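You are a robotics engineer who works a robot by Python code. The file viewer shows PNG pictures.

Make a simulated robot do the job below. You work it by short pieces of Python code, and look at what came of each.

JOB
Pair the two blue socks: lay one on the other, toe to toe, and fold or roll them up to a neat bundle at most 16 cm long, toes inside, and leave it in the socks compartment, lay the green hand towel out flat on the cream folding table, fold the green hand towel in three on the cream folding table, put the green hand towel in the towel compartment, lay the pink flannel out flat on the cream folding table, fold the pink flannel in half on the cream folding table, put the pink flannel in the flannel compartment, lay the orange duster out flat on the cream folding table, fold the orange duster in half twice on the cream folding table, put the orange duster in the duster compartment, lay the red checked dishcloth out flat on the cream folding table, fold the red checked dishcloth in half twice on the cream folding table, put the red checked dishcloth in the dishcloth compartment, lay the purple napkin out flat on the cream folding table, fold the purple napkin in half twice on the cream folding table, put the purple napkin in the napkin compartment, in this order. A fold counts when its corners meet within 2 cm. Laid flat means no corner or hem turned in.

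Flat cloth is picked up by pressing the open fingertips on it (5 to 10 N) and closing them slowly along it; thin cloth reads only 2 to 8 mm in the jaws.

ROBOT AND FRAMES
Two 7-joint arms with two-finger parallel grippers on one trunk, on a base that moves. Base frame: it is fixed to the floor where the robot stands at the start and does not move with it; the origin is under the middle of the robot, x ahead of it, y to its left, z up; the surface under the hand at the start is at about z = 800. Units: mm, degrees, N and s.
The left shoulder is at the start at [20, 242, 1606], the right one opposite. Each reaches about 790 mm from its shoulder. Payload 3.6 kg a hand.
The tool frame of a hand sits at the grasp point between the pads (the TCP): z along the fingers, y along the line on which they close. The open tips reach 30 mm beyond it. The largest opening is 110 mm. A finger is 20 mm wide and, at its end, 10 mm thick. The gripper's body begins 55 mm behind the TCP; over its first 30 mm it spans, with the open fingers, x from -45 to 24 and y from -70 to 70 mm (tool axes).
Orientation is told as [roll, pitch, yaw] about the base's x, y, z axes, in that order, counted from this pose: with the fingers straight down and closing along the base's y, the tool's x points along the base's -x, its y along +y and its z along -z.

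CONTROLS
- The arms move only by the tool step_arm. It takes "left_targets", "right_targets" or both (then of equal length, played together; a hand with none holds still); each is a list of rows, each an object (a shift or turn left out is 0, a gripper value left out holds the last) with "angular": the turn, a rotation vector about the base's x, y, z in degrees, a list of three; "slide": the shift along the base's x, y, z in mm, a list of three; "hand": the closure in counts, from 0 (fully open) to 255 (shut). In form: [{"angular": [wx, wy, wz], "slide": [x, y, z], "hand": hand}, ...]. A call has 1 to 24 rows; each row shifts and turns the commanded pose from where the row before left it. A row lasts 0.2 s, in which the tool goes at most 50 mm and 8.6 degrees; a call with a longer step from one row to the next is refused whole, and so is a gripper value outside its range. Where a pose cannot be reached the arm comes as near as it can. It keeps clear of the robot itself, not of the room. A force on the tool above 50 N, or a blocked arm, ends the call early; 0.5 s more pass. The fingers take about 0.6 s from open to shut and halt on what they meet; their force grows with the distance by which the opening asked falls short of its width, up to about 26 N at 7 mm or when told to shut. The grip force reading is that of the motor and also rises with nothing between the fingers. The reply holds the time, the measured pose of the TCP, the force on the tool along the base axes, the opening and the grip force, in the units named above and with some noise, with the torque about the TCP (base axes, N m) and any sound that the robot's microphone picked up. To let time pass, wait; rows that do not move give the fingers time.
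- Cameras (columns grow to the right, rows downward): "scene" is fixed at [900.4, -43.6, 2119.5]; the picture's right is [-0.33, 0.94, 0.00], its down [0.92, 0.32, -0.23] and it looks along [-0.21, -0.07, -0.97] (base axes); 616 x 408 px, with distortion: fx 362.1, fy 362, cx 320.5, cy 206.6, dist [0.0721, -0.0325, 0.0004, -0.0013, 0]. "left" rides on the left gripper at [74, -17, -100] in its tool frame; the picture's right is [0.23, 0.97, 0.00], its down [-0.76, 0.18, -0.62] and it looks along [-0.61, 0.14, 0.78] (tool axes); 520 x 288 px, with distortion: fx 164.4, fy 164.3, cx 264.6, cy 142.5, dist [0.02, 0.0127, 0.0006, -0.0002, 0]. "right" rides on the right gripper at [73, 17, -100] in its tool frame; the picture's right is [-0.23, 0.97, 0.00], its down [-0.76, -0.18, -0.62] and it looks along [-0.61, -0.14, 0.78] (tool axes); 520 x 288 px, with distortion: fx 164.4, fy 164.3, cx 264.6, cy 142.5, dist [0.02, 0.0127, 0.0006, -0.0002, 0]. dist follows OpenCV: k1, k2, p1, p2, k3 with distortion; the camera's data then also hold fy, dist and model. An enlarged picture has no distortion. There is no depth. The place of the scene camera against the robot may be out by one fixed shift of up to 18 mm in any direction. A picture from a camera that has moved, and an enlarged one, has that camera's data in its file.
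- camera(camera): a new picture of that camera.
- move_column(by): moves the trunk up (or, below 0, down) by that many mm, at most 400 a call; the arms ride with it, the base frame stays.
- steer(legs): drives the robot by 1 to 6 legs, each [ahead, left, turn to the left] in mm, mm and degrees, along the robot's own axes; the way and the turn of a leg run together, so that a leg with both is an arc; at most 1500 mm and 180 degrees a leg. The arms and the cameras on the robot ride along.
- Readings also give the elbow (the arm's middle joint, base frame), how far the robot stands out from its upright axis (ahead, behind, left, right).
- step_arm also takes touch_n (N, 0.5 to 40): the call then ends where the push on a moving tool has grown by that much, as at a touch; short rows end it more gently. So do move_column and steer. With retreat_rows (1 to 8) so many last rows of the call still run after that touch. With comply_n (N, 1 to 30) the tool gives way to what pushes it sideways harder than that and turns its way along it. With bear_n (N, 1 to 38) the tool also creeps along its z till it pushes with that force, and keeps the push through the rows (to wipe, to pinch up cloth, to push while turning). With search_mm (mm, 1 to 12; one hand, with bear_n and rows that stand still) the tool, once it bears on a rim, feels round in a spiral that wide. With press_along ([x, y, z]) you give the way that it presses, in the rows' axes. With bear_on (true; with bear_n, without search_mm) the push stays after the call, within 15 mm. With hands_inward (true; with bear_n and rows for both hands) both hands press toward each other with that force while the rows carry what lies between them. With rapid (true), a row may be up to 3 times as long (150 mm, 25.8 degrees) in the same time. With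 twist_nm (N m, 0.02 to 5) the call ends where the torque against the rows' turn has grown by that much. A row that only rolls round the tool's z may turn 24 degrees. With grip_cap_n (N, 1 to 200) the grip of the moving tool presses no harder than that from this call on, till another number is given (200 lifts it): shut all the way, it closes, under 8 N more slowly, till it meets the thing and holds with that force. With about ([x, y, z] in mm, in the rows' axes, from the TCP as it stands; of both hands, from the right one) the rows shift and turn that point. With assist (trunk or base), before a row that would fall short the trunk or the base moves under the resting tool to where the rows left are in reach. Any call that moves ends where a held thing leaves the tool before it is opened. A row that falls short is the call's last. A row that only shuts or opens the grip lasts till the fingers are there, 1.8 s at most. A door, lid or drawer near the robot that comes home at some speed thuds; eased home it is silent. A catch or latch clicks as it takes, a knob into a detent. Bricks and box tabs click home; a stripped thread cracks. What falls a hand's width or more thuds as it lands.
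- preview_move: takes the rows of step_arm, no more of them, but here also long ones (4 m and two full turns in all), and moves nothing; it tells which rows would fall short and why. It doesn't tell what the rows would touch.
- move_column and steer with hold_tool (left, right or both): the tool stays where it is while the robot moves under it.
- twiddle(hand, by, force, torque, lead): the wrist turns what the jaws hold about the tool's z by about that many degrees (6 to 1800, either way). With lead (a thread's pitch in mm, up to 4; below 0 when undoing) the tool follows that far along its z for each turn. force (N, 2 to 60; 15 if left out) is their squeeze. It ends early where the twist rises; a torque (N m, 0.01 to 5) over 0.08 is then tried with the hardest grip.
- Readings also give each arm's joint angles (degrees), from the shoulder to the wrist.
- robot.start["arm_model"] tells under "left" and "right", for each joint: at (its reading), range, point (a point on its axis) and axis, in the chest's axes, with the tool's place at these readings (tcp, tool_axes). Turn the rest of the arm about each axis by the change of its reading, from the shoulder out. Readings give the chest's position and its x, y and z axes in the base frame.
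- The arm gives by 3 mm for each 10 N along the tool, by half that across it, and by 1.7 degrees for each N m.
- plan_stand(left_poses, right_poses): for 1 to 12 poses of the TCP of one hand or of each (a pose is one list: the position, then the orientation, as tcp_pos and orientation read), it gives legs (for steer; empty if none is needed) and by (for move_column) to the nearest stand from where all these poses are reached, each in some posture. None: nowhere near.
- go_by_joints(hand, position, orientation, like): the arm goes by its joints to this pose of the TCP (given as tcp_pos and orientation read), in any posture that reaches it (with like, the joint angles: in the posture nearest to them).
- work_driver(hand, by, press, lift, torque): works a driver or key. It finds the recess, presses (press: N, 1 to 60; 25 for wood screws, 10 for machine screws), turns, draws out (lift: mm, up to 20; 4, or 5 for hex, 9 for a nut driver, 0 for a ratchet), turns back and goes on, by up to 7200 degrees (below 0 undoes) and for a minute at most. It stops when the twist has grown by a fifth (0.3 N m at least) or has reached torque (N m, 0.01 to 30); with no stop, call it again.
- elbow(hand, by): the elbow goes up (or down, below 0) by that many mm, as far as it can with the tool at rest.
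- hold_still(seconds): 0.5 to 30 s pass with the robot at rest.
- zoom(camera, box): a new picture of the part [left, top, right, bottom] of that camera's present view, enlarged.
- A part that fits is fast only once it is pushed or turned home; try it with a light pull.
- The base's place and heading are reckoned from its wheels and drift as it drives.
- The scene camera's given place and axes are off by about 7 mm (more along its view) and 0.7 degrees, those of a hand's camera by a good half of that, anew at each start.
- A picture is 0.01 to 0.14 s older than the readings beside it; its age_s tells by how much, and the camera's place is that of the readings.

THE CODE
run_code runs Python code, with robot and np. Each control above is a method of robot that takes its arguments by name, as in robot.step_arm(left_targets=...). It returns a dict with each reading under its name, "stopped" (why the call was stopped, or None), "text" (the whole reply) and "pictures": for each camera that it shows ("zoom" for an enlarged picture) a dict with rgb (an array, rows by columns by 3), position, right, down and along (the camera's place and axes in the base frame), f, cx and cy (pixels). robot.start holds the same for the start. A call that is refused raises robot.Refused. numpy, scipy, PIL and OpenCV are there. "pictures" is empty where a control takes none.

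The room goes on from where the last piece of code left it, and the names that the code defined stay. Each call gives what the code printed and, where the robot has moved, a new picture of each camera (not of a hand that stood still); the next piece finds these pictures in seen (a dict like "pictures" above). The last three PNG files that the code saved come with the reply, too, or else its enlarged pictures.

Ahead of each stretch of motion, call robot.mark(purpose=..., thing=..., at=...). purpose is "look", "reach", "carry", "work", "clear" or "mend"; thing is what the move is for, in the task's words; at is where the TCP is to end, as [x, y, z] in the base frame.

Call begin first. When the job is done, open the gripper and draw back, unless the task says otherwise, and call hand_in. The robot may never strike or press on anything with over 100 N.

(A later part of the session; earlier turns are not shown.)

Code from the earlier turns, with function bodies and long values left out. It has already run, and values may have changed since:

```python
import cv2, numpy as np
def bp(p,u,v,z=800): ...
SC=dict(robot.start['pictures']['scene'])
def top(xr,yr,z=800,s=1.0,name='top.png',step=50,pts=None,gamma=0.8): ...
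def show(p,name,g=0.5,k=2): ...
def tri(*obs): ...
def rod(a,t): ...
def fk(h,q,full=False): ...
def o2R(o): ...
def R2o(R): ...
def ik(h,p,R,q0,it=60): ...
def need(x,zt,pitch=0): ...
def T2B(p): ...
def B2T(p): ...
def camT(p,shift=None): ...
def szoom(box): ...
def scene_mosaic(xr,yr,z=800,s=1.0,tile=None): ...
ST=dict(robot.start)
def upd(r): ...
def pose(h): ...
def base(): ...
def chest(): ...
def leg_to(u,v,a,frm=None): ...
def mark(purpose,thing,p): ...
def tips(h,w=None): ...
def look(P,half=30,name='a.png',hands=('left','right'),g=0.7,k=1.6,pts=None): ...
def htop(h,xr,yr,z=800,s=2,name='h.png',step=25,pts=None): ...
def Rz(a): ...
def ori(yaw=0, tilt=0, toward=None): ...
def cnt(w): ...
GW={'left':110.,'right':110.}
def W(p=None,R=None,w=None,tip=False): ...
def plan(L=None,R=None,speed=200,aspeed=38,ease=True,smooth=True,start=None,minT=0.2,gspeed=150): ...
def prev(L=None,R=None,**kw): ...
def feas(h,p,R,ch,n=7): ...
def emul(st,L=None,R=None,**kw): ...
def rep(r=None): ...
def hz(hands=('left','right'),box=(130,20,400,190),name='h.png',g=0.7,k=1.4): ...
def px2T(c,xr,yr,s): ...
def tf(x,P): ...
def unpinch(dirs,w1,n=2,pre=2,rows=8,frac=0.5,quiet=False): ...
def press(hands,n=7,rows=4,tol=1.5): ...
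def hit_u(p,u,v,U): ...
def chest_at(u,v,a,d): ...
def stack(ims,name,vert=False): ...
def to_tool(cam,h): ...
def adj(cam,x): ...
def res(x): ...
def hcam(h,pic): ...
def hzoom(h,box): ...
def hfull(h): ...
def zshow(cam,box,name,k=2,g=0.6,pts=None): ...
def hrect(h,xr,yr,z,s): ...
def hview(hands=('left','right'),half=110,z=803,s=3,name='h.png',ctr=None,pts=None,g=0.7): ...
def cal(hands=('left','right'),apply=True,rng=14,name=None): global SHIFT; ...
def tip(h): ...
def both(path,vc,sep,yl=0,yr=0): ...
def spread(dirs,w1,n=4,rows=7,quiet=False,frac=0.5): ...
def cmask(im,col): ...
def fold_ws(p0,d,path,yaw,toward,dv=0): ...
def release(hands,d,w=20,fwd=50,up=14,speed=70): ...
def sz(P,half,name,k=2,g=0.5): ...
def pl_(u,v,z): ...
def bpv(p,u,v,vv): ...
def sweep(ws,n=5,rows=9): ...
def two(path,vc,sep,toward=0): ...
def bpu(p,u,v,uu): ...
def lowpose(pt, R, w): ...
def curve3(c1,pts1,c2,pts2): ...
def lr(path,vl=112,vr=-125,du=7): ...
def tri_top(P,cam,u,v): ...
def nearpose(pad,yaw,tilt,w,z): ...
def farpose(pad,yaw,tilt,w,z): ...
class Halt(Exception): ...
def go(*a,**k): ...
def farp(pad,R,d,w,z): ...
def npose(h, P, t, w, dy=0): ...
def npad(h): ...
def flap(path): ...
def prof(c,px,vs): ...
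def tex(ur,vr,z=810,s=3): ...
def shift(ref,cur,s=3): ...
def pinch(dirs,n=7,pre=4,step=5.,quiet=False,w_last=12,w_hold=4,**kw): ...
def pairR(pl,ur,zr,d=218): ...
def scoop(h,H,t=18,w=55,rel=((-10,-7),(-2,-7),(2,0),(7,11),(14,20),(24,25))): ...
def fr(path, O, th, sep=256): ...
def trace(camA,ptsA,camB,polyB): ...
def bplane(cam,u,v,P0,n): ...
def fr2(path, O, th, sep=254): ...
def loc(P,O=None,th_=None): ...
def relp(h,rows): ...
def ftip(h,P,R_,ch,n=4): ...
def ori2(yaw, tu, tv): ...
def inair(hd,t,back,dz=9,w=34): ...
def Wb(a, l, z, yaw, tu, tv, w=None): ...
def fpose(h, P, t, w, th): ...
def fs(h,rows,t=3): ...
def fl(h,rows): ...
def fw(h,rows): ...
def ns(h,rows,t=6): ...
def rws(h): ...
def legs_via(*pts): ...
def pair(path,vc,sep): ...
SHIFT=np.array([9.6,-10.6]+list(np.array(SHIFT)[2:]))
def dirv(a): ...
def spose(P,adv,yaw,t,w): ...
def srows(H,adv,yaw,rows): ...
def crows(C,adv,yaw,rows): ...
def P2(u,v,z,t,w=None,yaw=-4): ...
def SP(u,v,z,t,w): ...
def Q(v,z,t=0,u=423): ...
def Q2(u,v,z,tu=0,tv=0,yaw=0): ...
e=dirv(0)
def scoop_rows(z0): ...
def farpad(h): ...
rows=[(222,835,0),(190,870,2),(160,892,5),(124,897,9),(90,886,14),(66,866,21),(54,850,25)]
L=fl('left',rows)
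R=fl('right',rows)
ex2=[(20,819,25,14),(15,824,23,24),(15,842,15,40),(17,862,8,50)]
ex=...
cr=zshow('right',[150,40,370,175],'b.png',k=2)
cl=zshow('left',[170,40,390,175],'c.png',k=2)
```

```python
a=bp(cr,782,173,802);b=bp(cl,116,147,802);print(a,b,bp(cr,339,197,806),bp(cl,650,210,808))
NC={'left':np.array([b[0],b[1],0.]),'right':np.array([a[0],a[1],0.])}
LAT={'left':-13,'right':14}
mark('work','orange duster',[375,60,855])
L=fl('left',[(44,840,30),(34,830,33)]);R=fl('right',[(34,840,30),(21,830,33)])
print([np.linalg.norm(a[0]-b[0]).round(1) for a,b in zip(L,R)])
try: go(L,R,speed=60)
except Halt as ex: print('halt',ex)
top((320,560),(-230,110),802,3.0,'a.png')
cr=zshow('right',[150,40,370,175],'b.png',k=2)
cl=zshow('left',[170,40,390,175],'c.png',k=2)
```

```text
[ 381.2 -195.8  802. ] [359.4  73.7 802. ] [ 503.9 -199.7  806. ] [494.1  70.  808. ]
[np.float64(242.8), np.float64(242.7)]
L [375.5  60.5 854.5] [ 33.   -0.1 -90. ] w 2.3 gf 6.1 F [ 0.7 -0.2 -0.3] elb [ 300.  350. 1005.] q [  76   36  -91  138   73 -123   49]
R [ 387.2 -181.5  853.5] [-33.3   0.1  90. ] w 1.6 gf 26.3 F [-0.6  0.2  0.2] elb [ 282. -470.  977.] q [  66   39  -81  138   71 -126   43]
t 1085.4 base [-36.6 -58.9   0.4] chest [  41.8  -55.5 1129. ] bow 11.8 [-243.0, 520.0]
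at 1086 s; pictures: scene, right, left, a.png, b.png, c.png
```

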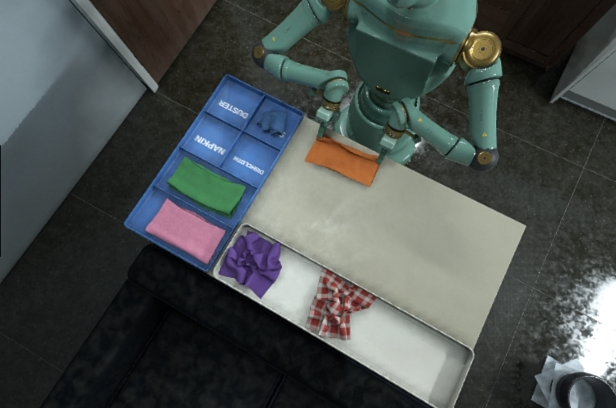

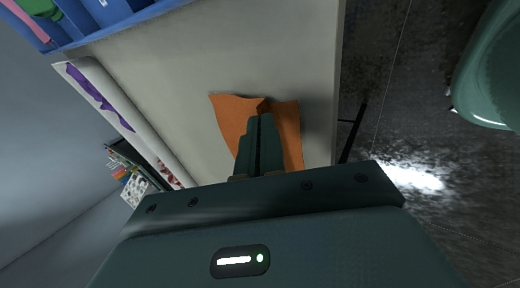

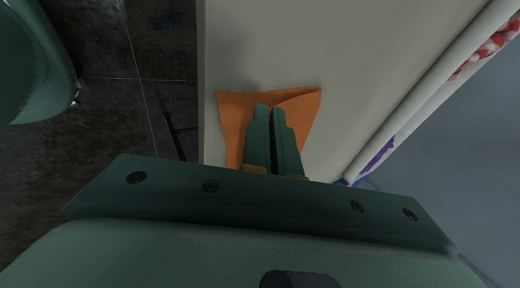

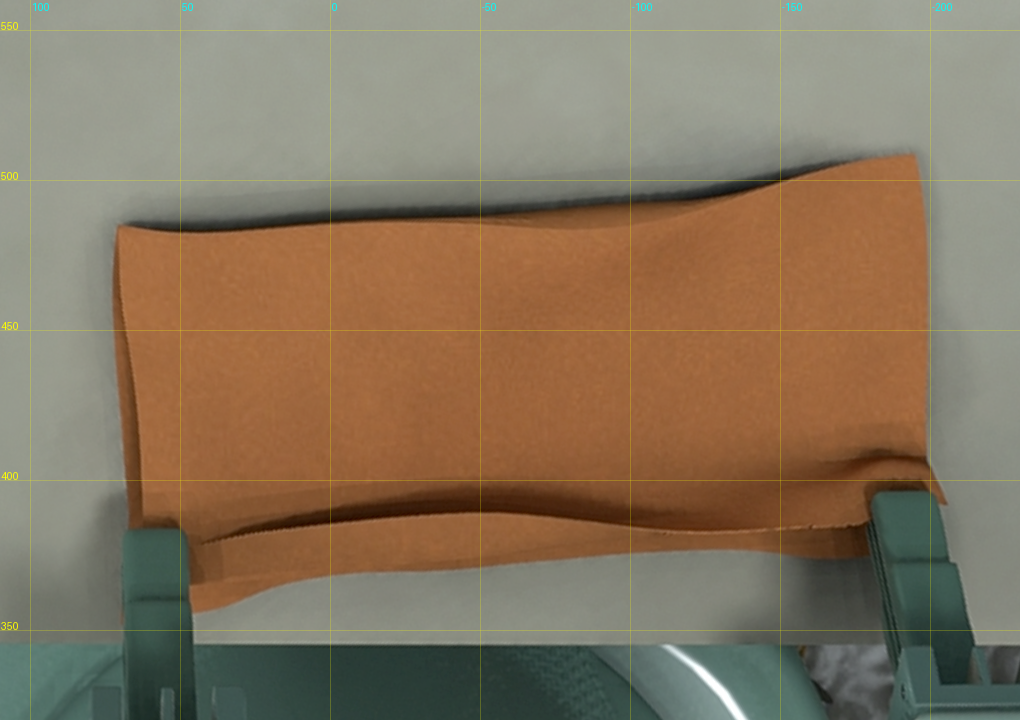

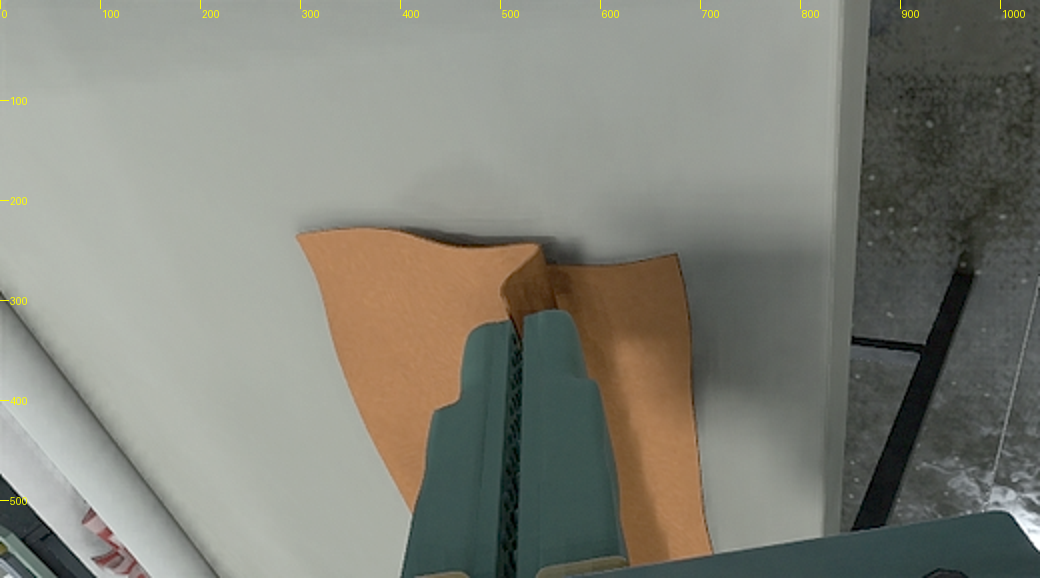

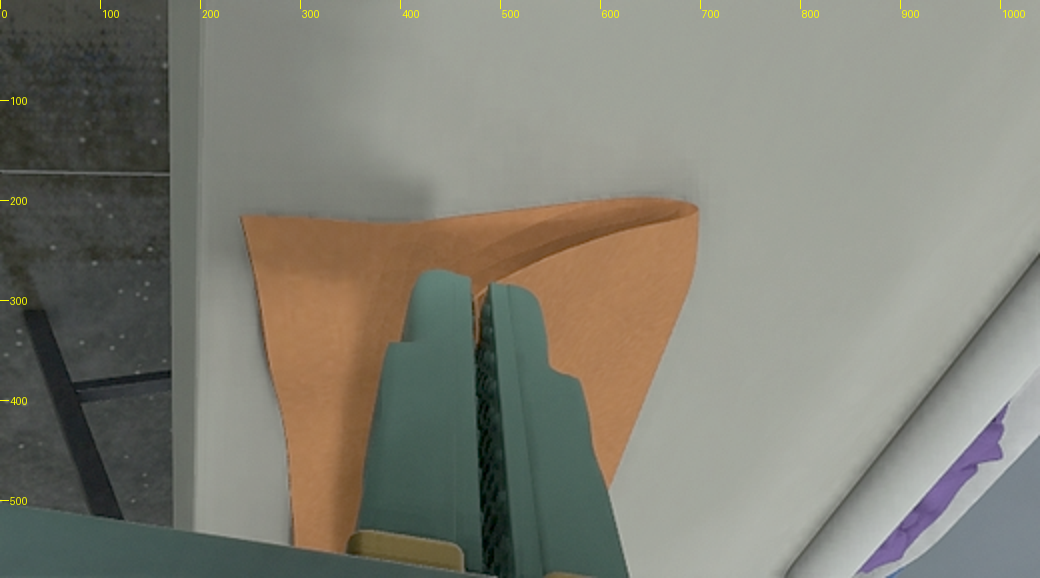

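```python
print(bp(cr,677,254,802),bp(cl,241,216,802))
L=fl('left',[(31,823,33),(29,817,33)]);R=fl('right',[(14,823,35),(9,818,37)])
try: go(L,R,speed=40)
except Halt as ex: print('halt',ex)
def farpose(h,P,t,w,th=0.):
    # far finger's pad edge at P, fingers lean forward by t
    R_=ori((-90 if h=='left' else 90)+th,t,th);b=Rz(th)@np.array([np.cos(np.radians(t)),0,np.sin(np.radians(t))])
    return W(np.array(P,float)-b*w/2,R_,w,tip=True)
top((320,560),(-230,110),802,3.0,'a.png')
cr=zshow('right',[190,60,350,160],'b.png',k=2)
cl=zshow('left',[200,60,360,160],'c.png',k=2)
```

```text
[ 380.5 -194.8  802. ] [355.2  73.2 802. ]
L [371.9  61.1 844.3] [ 33.   -0.1 -90. ] w 2.3 gf 6.1 F [-0.6 -0.2  0. ] elb [292. 348. 998.] q [  74   36  -92  137   70 -122   48]
R [ 370.7 -183.3  843.1] [-36.8   0.1  89.9] w 1.6 gf 26.0 F [-0.5  1.4  0.1] elb [ 267. -471.  966.] q [  62   39  -84  140   63 -128   45]
t 1086.9 base [-36.6 -58.9   0.4] chest [  41.7  -55.5 1129. ] bow 11.8 [-243.0, 520.0]
at 1087 s; pictures: scene, right, left, a.png, b.png, c.png
```

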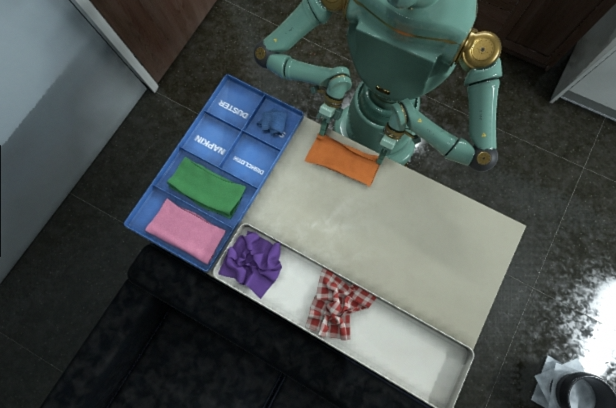

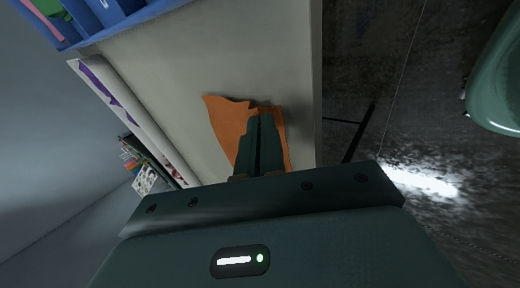

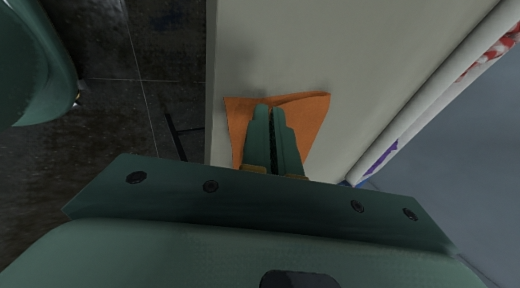

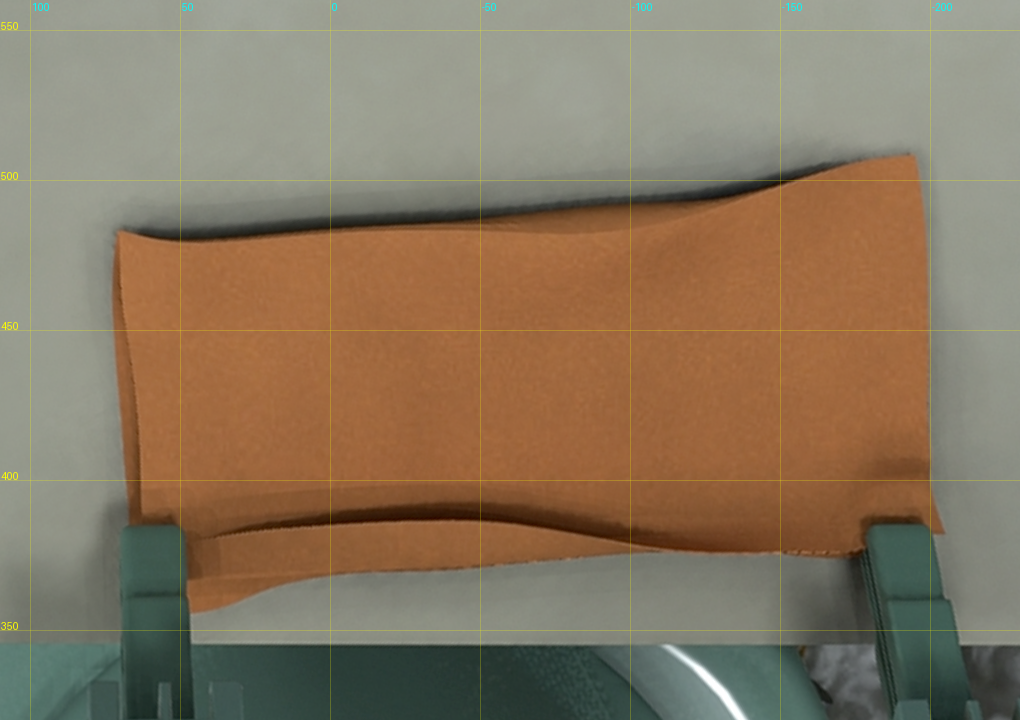

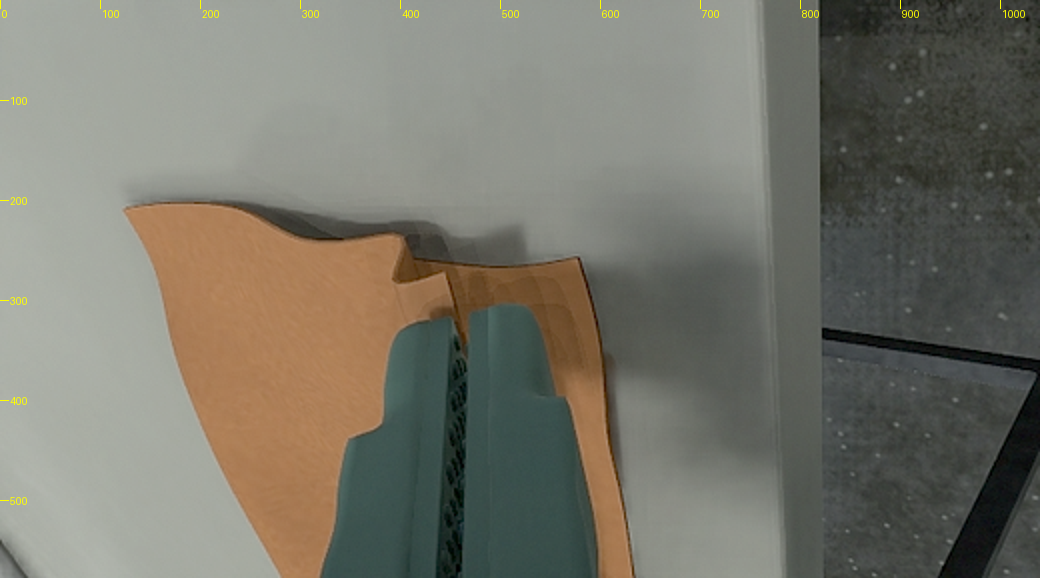

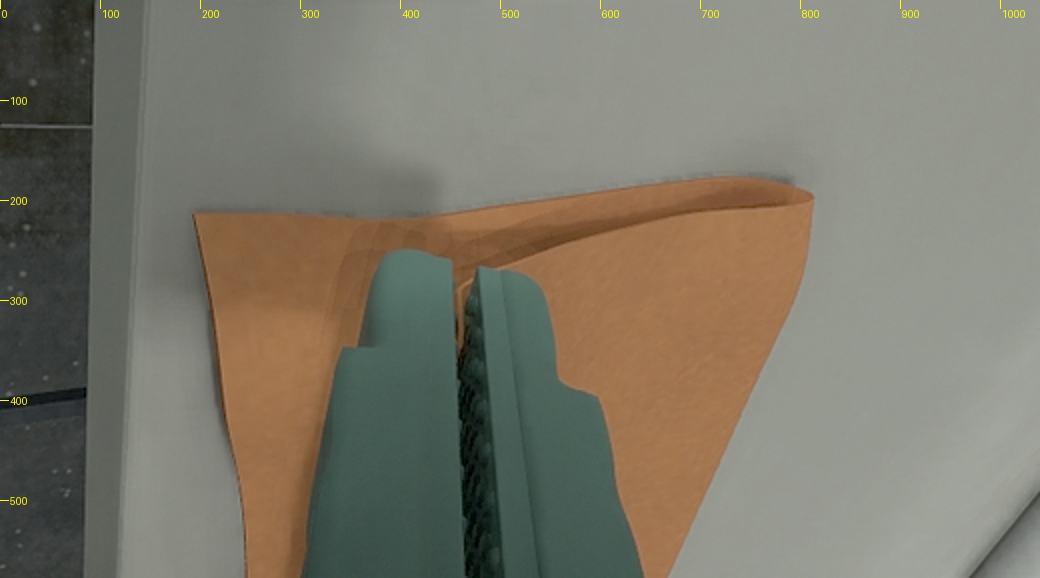

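```python
mark('clear','orange duster',[372,60,848])
L=[farpose('left',[389.5,60.5,819],28,12),farpose('left',[390,60.5,819],14,32)]
try: go(L,None,speed=40,gspeed=50)
except Halt as ex: print('halt',ex)
top((320,560),(-230,110),802,3.0,'a.png')
cl=zshow('left',[200,60,360,160],'c.png',k=2)
```

```text
L [368.   61.1 842.5] [ 14.5   0.1 -90.1] w 31.7 gf 0.1 F [ 0.  -0.1 -0.2] elb [ 305.  347. 1020.] q [  78   36  -87  130   92 -116   40]
R [ 370.3 -183.7  843.5] [-36.8   0.1  89.9] w 1.6 gf 25.4 F [-0.  -0.4 -0.5] elb [ 267. -471.  966.] q [  62   39  -84  140   63 -128   45]
t 1088.7 base [-36.6 -58.9   0.4] chest [  41.8  -55.5 1129. ] bow 11.8 [-243.0, 520.0]
at 1089 s; pictures: scene, left, a.png, c.png
```

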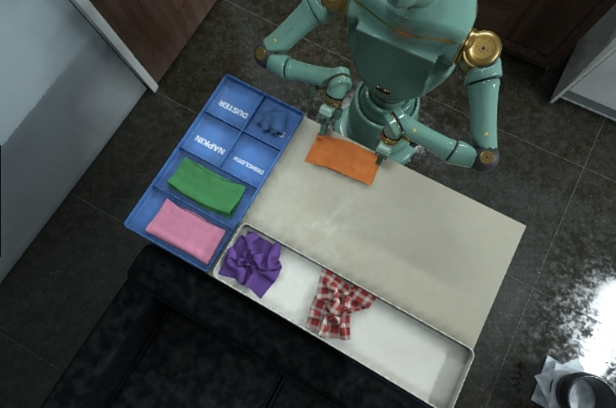

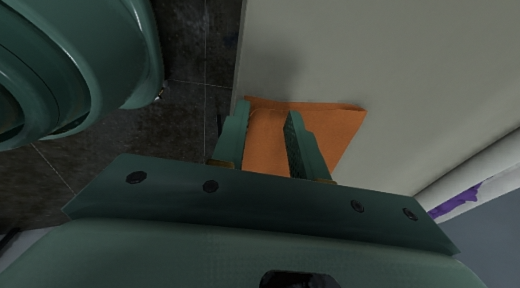

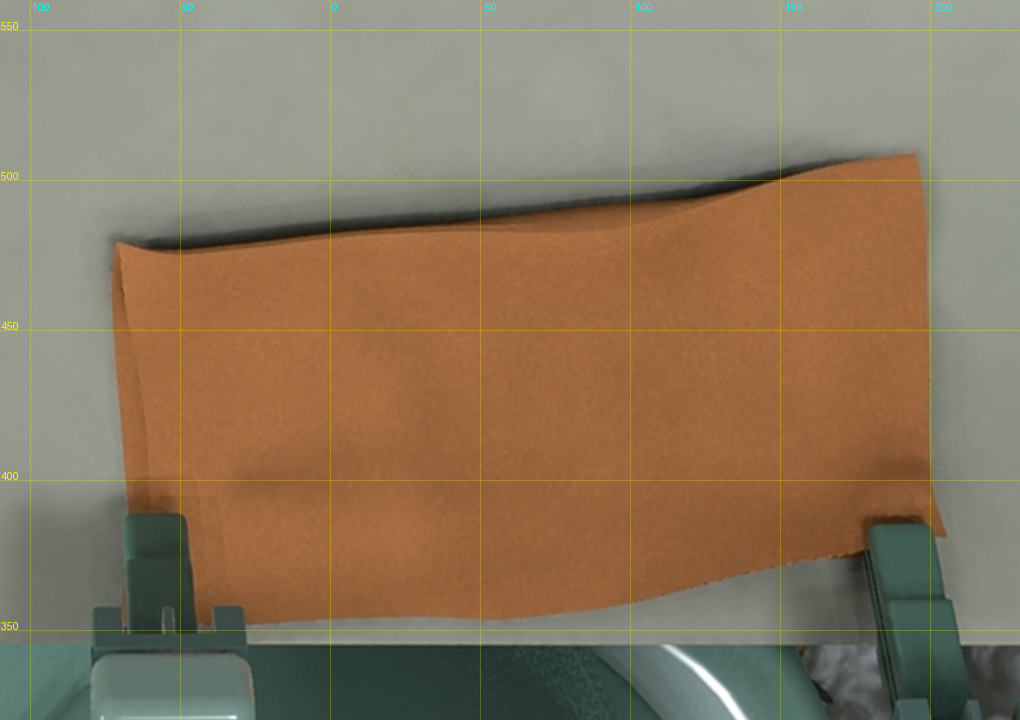

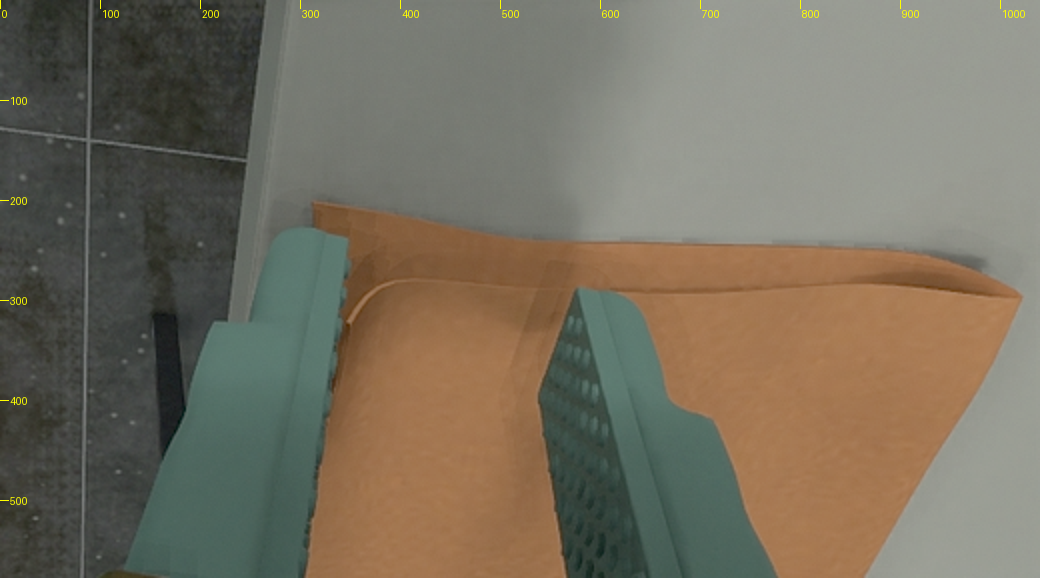

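```python
mark('clear','orange duster',[380,60,892])
pl=tip('left')
L=[W(pl+[-2,1,3],ori(-90,13,0),36,tip=True),W(pl+[-4,1,12],ori(-90,10,0),42,tip=True),W(pl+[-2,0,28],ori(-90,6,0),46,tip=True),W(pl+[10,-4,50],ori(-88,3,0),46,tip=True)]
R=[farpose('right',[390,-183,820],33,12),farpose('right',[391,-183,824],22,28),farpose('right',[397,-183,842],14,42),farpose('right',[408,-186,865],8,46)]
print(prev(L,R)[1][:200])
try: go(L,R,speed=50,gspeed=60)
except Halt as ex: print('halt',ex)
top((320,560),(-230,110),802,3.0,'a.png')
cr=zshow('right',[150,10,390,160],'b.png',k=2)
cl=zshow('left',[160,10,400,160],'c.png',k=2)
```

```text
every row is in reach
L [385.9  56.6 893.1] [  2.6   0.  -88.2] w 46.0 gf 0.0 F [ 0.3  0.2 -0.6] elb [ 322.  342. 1062.] q [  87   34  -83  121  116 -117   36]
R [ 381.3 -184.1  891.5] [-8.3 -0.1 90.1] w 45.4 gf 0.0 F [-0.6 -0.2  0.2] elb [ 309. -468. 1027.] q [  78   38  -74  128  112 -126   40]
t 1091.0 base [-36.6 -58.9   0.4] chest [  42.   -55.5 1128.7] bow 11.8 [-243.0, 520.0]
at 1091 s; pictures: scene, right, left, a.png, b.png, c.png
```

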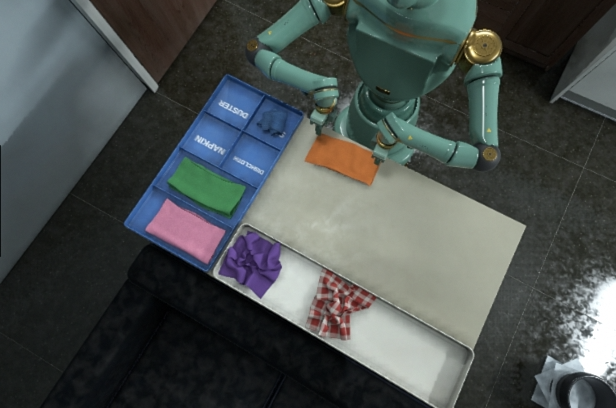

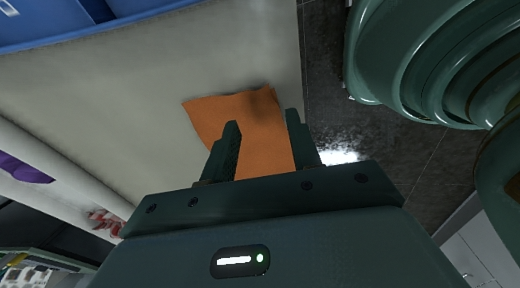

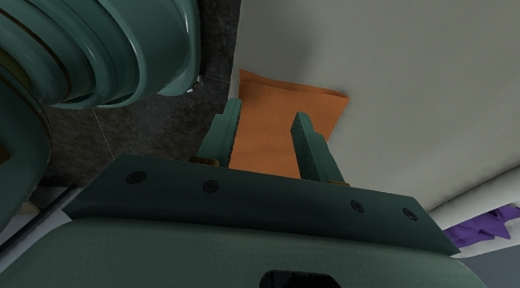

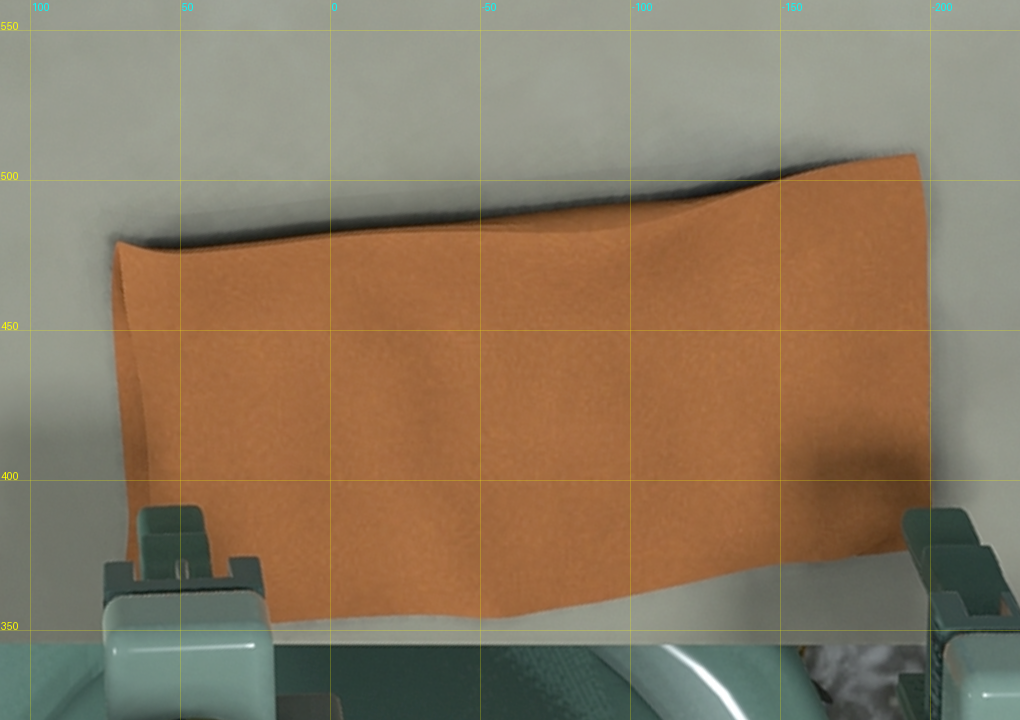

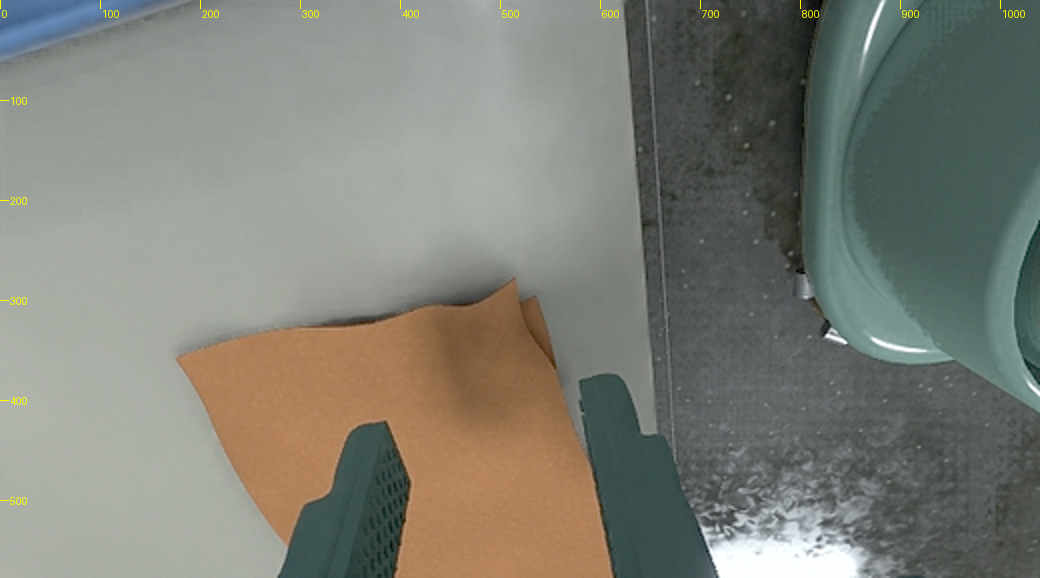

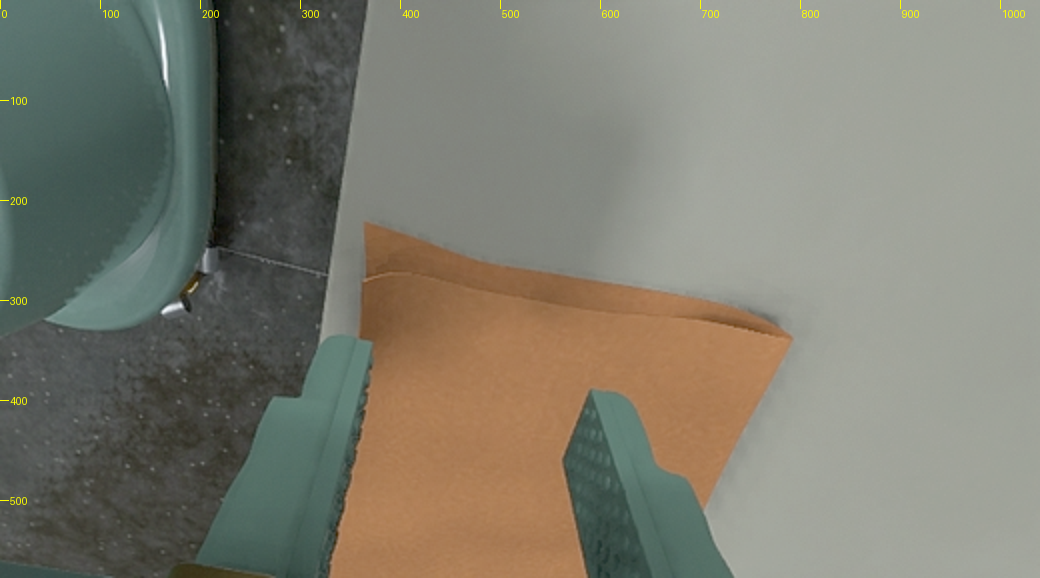

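```python
print('L',bp(cl,364,221,803),bp(cl,364,281,810),bp(cl,792,338,807),bp(cl,500,290,808),bp(cl,500,264,803),bp(cl,640,313,808),bp(cl,640,287,803))
print('R',bp(cr,535,296,803),bp(cr,515,278,809),bp(cr,177,358,807),[bp(cr,*p,807).round(1) for p in ((470,304),(420,308),(370,322),(300,328),(240,337))])
print(bp(cl,329,270,801),bp(cr,640,250,801))
```

```text
L [354.8  73.7 803. ] [357.5  60.3 810. ] [486.1  72.9 807. ] [394.9  66.1 808. ] [393.7  71.6 803. ] [436.7  69.4 808. ] [435.5  75.1 803. ]
R [ 378.2 -195.7  803. ] [ 381.8 -204.1  809. ] [ 501.7 -197.3  807. ] [array([ 397.1, -198.2,  807. ]), array([ 412.5, -199.6,  807. ]), array([ 429.7, -198. ,  807. ]), array([ 453.3, -200. ,  807. ]), array([ 475.1, -200.6,  807. ])]
[347.3  57.7 801. ] [ 347.  -202.8  801. ]
at 1091 s; pictures: none, as the robot has not moved
```

```python
S=camT(SC,SHIFT)
for p in [(157,90),(100,48),(215,0),(0,265),(75,175)]: print(p,bp(S,*p,0).round(),bp(S,*p,850).round())
H2=np.array([430,-198.5,0.]);adv=91.;yw=1.
path=srows(H2,adv,yw,[(-6,850,46,3.5),(-6,801,46,3.5),(34,802,4,3.5)])+[P2(428,-140,848,0,yaw=1),P2(426,-114,868,6,yaw=2),P2(422,-72,876,18,yaw=3),P2(416,-36,866,34,yaw=4),P2(412,-10,848,48,yaw=4),P2(408,25,822,60,yaw=4),P2(408,60,822,56,56,yaw=4)]
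for b in ((-36,-171),(-60,-171),(-80,-171),(-60,-150),(-100,-171)):
    print(b,emul((*b,0.4,480),path,None))
# grip at the overhang and placing, left hand
def G(u,v,z,t,w=None,h='left',d=0): return W([u,v,z],ori((-90 if h=='left' else 90)+d,t,d),w,tip=True)
for b in ((-100,-171),(-150,-171),(-200,-171),(-250,-171)):
    for t in (45,55):
        print(b,t,emul((*b,0.4,480),[G(400,30,860,10),G(320,30,850,t),G(320,30,806,t),G(340,30,808,t),G(400,30,960,30)],None))
for lat in (0,60,120,200):
    print(lat,emul((-150,-171,0.4,480),[G(400,30,960,30),G(480,-171+lat,960,30),G(430,-171+lat,880,40),G(385,-171+lat,825,45)],None))
```

```text
(157, 90) [  296. -1420.     0.] [ 541. -814.  850.]
(100, 48) [  222. -1899.     0.] [  497. -1101.   850.]
(215, 0) [ -449. -1448.     0.] [  95. -831.  850.]
(0, 265) [ 1617. -1559.     0.] [1332. -898.  850.]
(75, 175) [  998. -1524.     0.] [ 961. -877.  850.]
(-36, -171) ok
(-60, -171) ok
(-80, -171) ok
(-60, -150) ok
(-100, -171) ok
(-100, -171) 45 left hand would fall short: row 8, 9 (row 8: joint 4 at its end (1 is at the shoulder); short by 18.0 mm and 5.0 degrees; another 
(-100, -171) 55 left hand would fall short: row 9, 10 (row 9: joint 4 at its end (1 is at the shoulder); short by 19.0 mm and 6.0 degrees; another
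(-150, -171) 45 ok
(-150, -171) 55 ok
(-200, -171) 45 ok
(-200, -171) 55 ok
(-250, -171) 45 ok
(-250, -171) 55 ok
0 ok
60 ok
120 ok
200 ok
at 1091 s; pictures: scene
```

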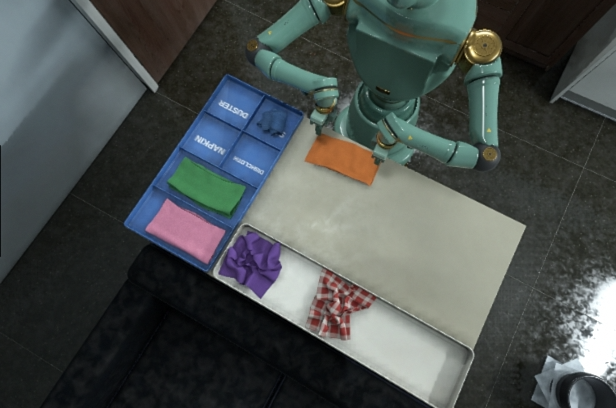

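```python
for b in ((-150,-171),(-165,-171),(-150,-200),(-165,-210),(-150,-140)):
    print(b,emul((*b,0.4,480),path,None),'|',emul((*b,0.4,480),[G(400,30,860,10),G(320,30,850,55),G(320,30,800,55),G(340,30,808,55),G(400,30,960,30)],None))
```

```text
(-150, -171) ok | ok
(-165, -171) ok | ok
(-150, -200) ok | ok
(-165, -210) ok | ok
(-150, -140) ok | ok
at 1091 s; pictures: scene
```

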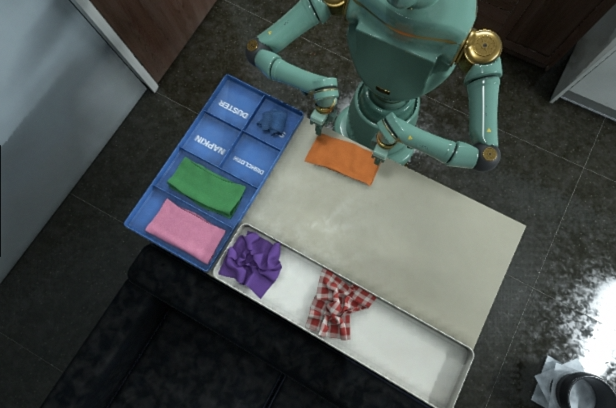

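```python
mark('reach','orange duster',[430,-182,845])
r=upd(robot.steer(legs=[leg_to(-155,-171,0.4,frm=base())]))
L=[W([380,-120,868],ori(-40,2),46,tip=True)]+srows(H2,adv,yw,[(-7,845,46,4),(-7,814,46,4)])
R=[W([290,-370,890],ori(90,0),tip=True),W([300,-410,900],ori(90,0),tip=True),W([300,-410,900],ori(90,0),tip=True)]
go(L,R,speed=200)
T=tips('left').reshape(-1,3).copy();T[:,2]-=12
cl=zshow('left',[150,30,390,170],'c.png',k=2,pts=list(T))
top((320,560),(-260,110),802,2.8,'a.png');print(tips('left'))
```

```text
L [ 430.4 -182.7  846.7] [ 4.  -0.1  0.9] w 46.0 gf 0.0 F [ 0.3 -0.4  0.1] elb [ 245.   23. 1074.] q [  92   -4  -91   52  114 -105   90]
R [ 300.1 -408.7  928.5] [ 0.1 -0.1 90.2] w 45.4 gf 0.0 F [-0.1 -0.3  0.5] elb [ 141. -646. 1066.] q [  81   54  -66  119  128 -127   17]
t 1096.2 base [-153.  -169.2    0.7] chest [ -76.7 -167.8 1130.1] bow 11.8 [-243.0, 520.0]
[[[ 440.8 -203.4  815.2]
  [ 420.8 -203.7  815.2]
  [ 421.  -213.7  814.5]
  [ 441.  -213.4  814.5]]

 [[ 440.1 -157.5  818.4]
  [ 420.1 -157.8  818.4]
  [ 419.9 -147.9  819.1]
  [ 439.9 -147.6  819.1]]]
at 1096 s; pictures: scene, right, left, c.png, a.png
```

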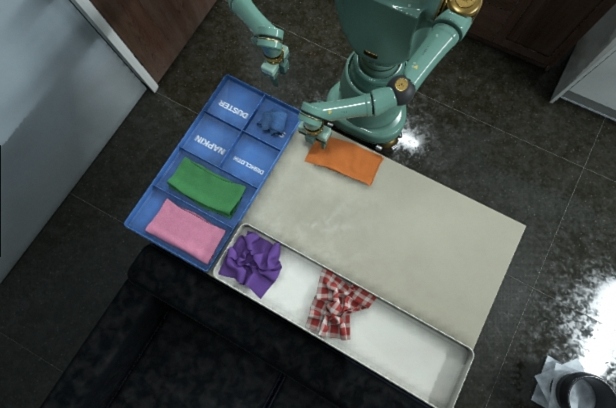

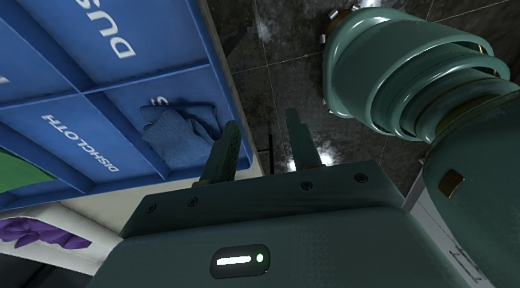

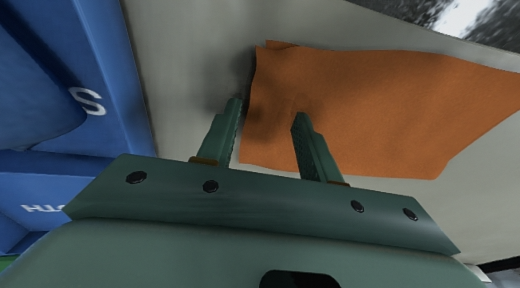

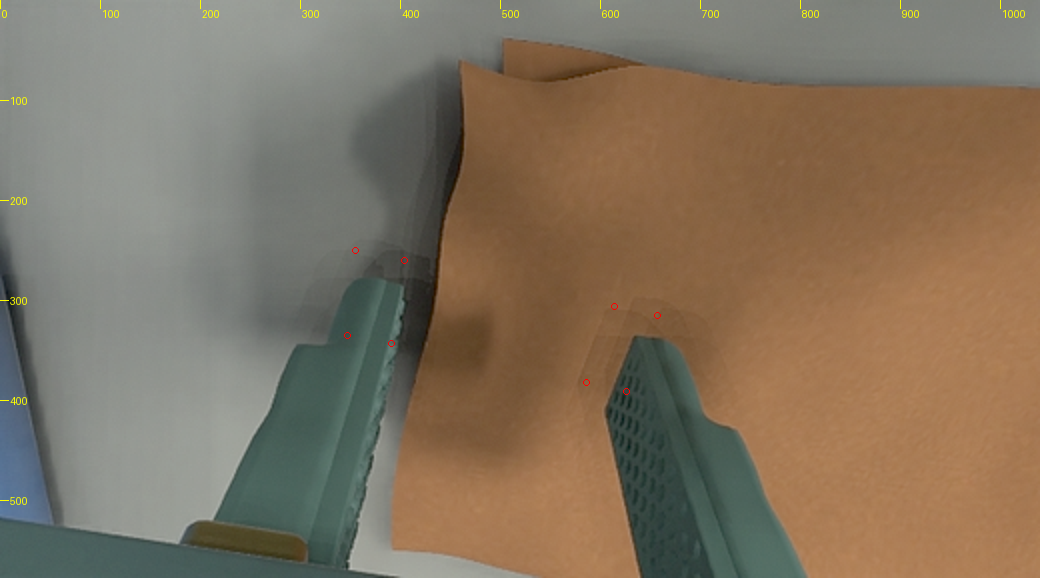

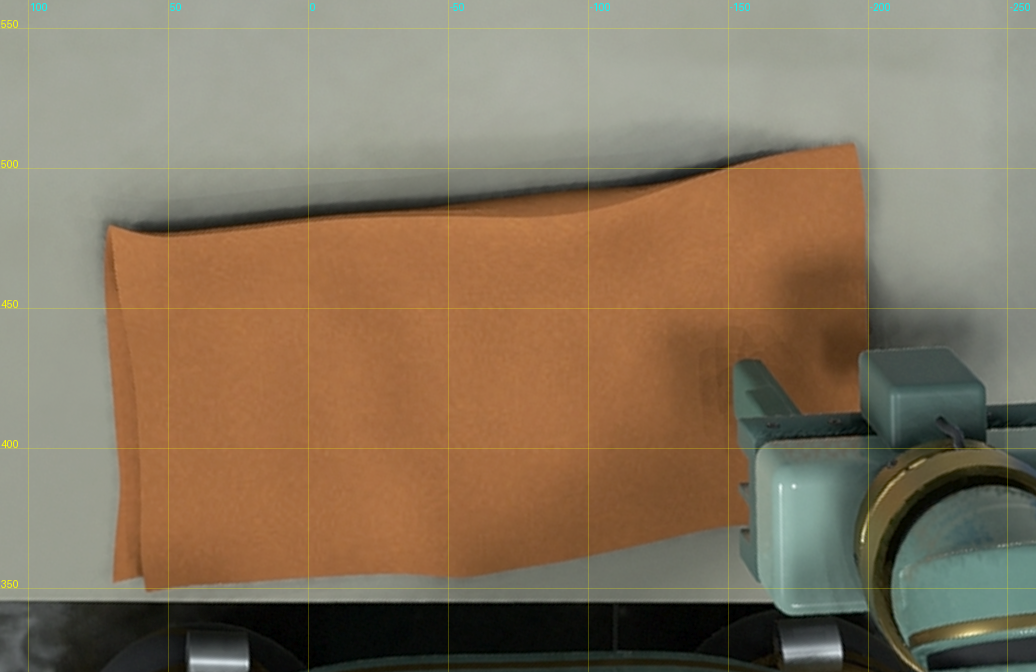

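```python
print([bp(cl,*p,807).round(1) for p in ((460,60),(462,160),(440,250),(428,340),(405,430),(392,548))],bp(cl,504,39,803))
H2=np.array([431,-197,0.])
mark('work','orange duster',[430,-156,833])
go(srows(H2,adv,yw,[(-6,801.8,50,4)]),None,speed=40,quiet=True)
r=press(['left'],n=3,rows=2);print(tips('left')[:,:2].mean(1),B2T(ST['left_contact_force']))
cl0=zshow('left',[170,30,350,150],'b.png',k=2)
r=pinch({'left':dirv(adv)},n=3,pre=1,step=5)
cl=zshow('left',[170,20,370,160],'c.png',k=2)
top((320,560),(-260,110),802,2.8,'a.png');print(tip('left'))
```

```text
[array([ 381.9, -200.2,  807. ]), array([ 397.7, -196.5,  807. ]), array([ 415.4, -197.2,  807. ]), array([ 436. , -195.9,  807. ]), array([ 461.3, -197. ,  807. ]), array([ 502.6, -194.1,  807. ])] [ 377.7 -193.2  803. ]
[[ 430.  -202.5  801.1]
 [ 428.7 -152.7  804.7]] [-0.   0.7  1.1]
L [ 428.6 -156.8  831.3] [3.8 0.  1.4] w 2.3 gf 4.1 F [0.8 0.1 2. ] elb [ 245.   51. 1064.] q [  91    0  -92   57  112 -103   90]
R [ 300.4 -408.2  929. ] [ 0.1 -0.1 90.2] w 45.4 gf 0.1 F [ 0.2  0.1 -0.2] elb [ 145. -646. 1061.] q [  81   54  -66  119  128 -127   17]
t 1101.6 base [-153.  -169.2    0.7] chest [ -76.7 -167.8 1130.1] bow 11.8 [-243.0, 520.0]
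[ 428.5 -154.8  801.4]
at 1102 s; pictures: scene, left, b.png, c.png, a.png
```

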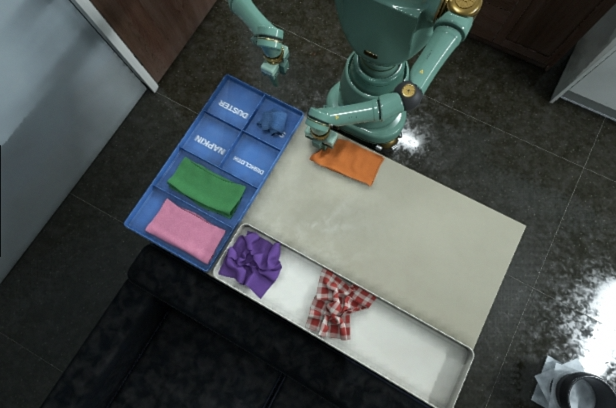

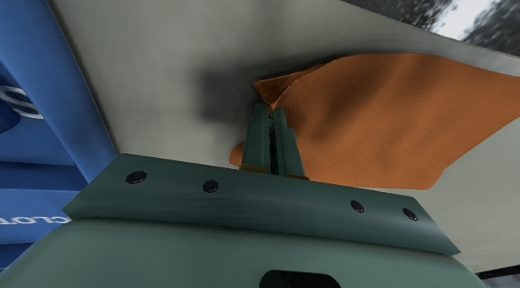

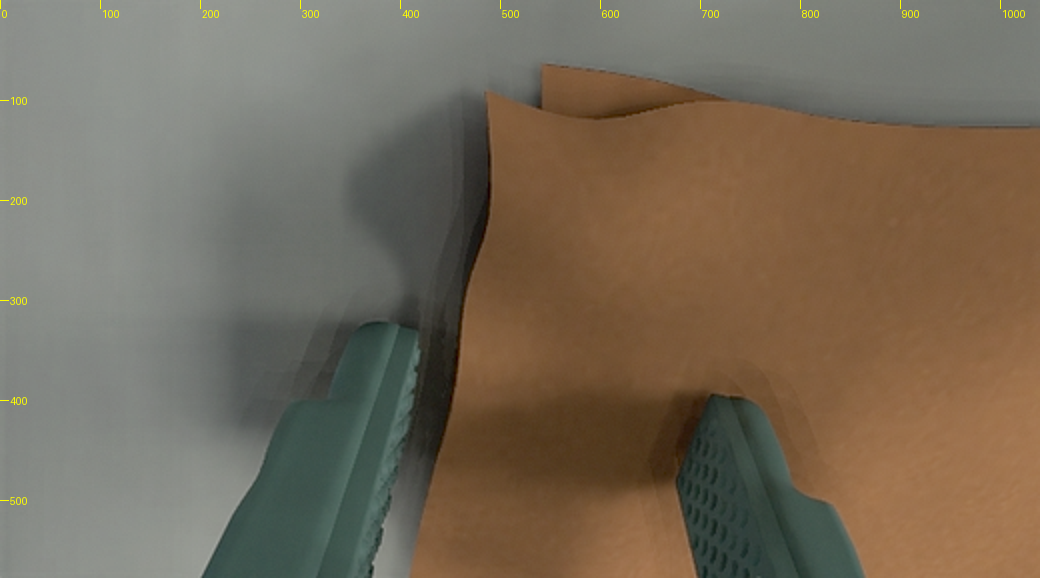

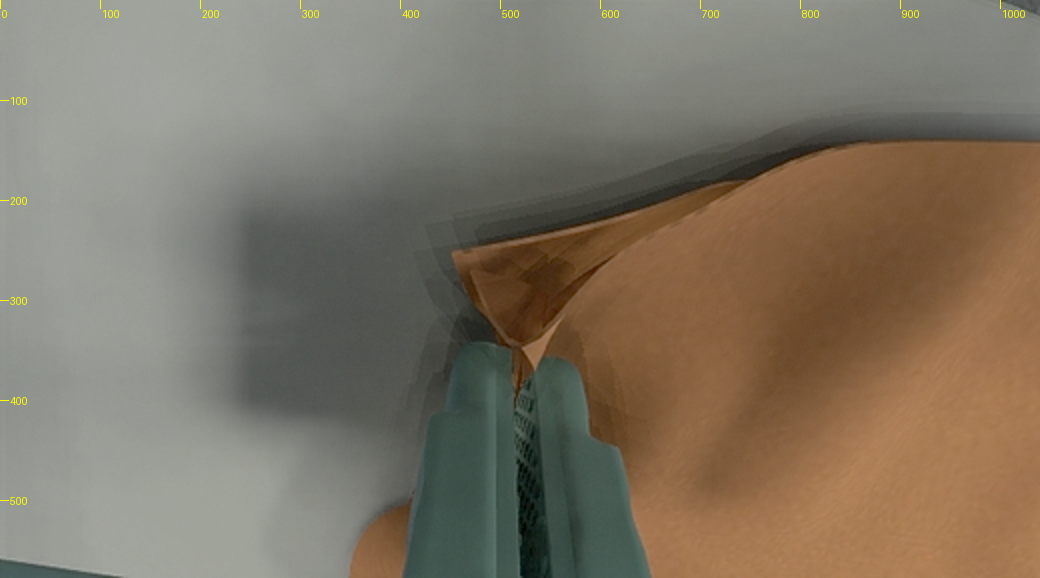

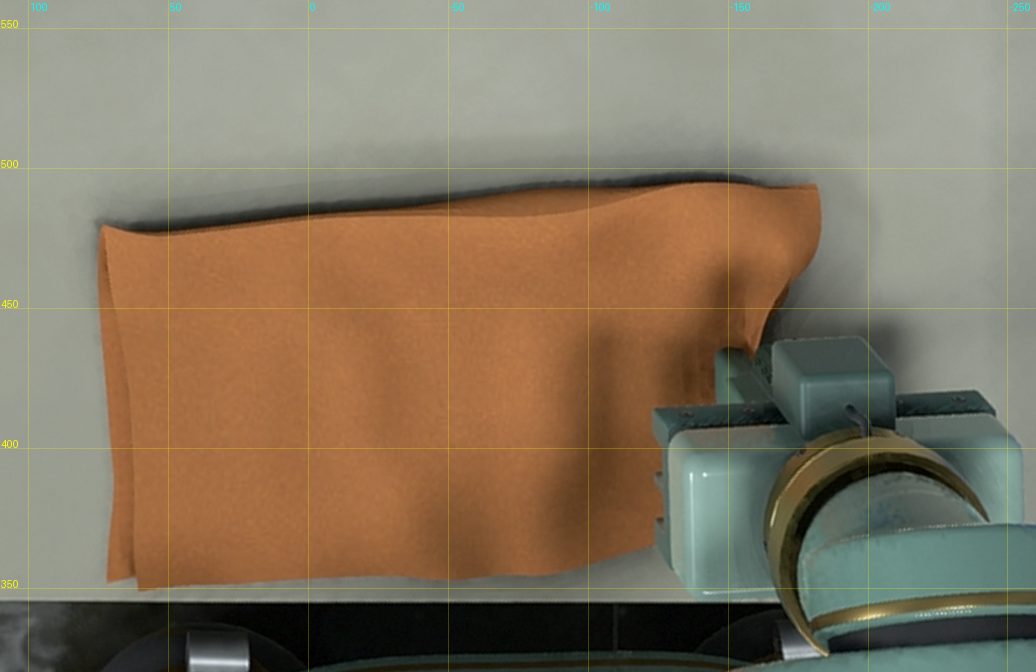

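```python
cl0=zshow('left',[235,65,315,120],'b.png',k=2,g=0.45)
GW['left']=0
mark('work','orange duster',[428,-146,865])
try: go([W([428.5,-153,818],ori(1,2,91),tip=True),W([428,-147,836],ori(1,0),tip=True)],None,speed=45)
except Halt as ex: print('halt',ex)
cl=zshow('left',[170,20,370,160],'c.png',k=2,g=0.5)
sz([440,-150,820],24,'a.png');
```

```text
L [ 428.3 -147.3  864.2] [ 0.4 -0.1  0.8] w 2.6 gf 3.6 F [ 0.4  0.2 -0.4] elb [ 250.   80. 1080.] q [  93    5  -89   64  115 -104   91]
R [ 300.5 -408.3  929. ] [ 0.1 -0.1 90.2] w 45.4 gf 0.0 F [ 0.6 -0.2 -0.4] elb [ 145. -646. 1061.] q [  81   54  -66  119  128 -127   17]
t 1103.1 base [-153.  -169.2    0.7] chest [ -76.6 -167.8 1130.1] bow 11.8 [-242.0, 521.0]
at 1103 s; pictures: scene, left, b.png, c.png, a.png
```

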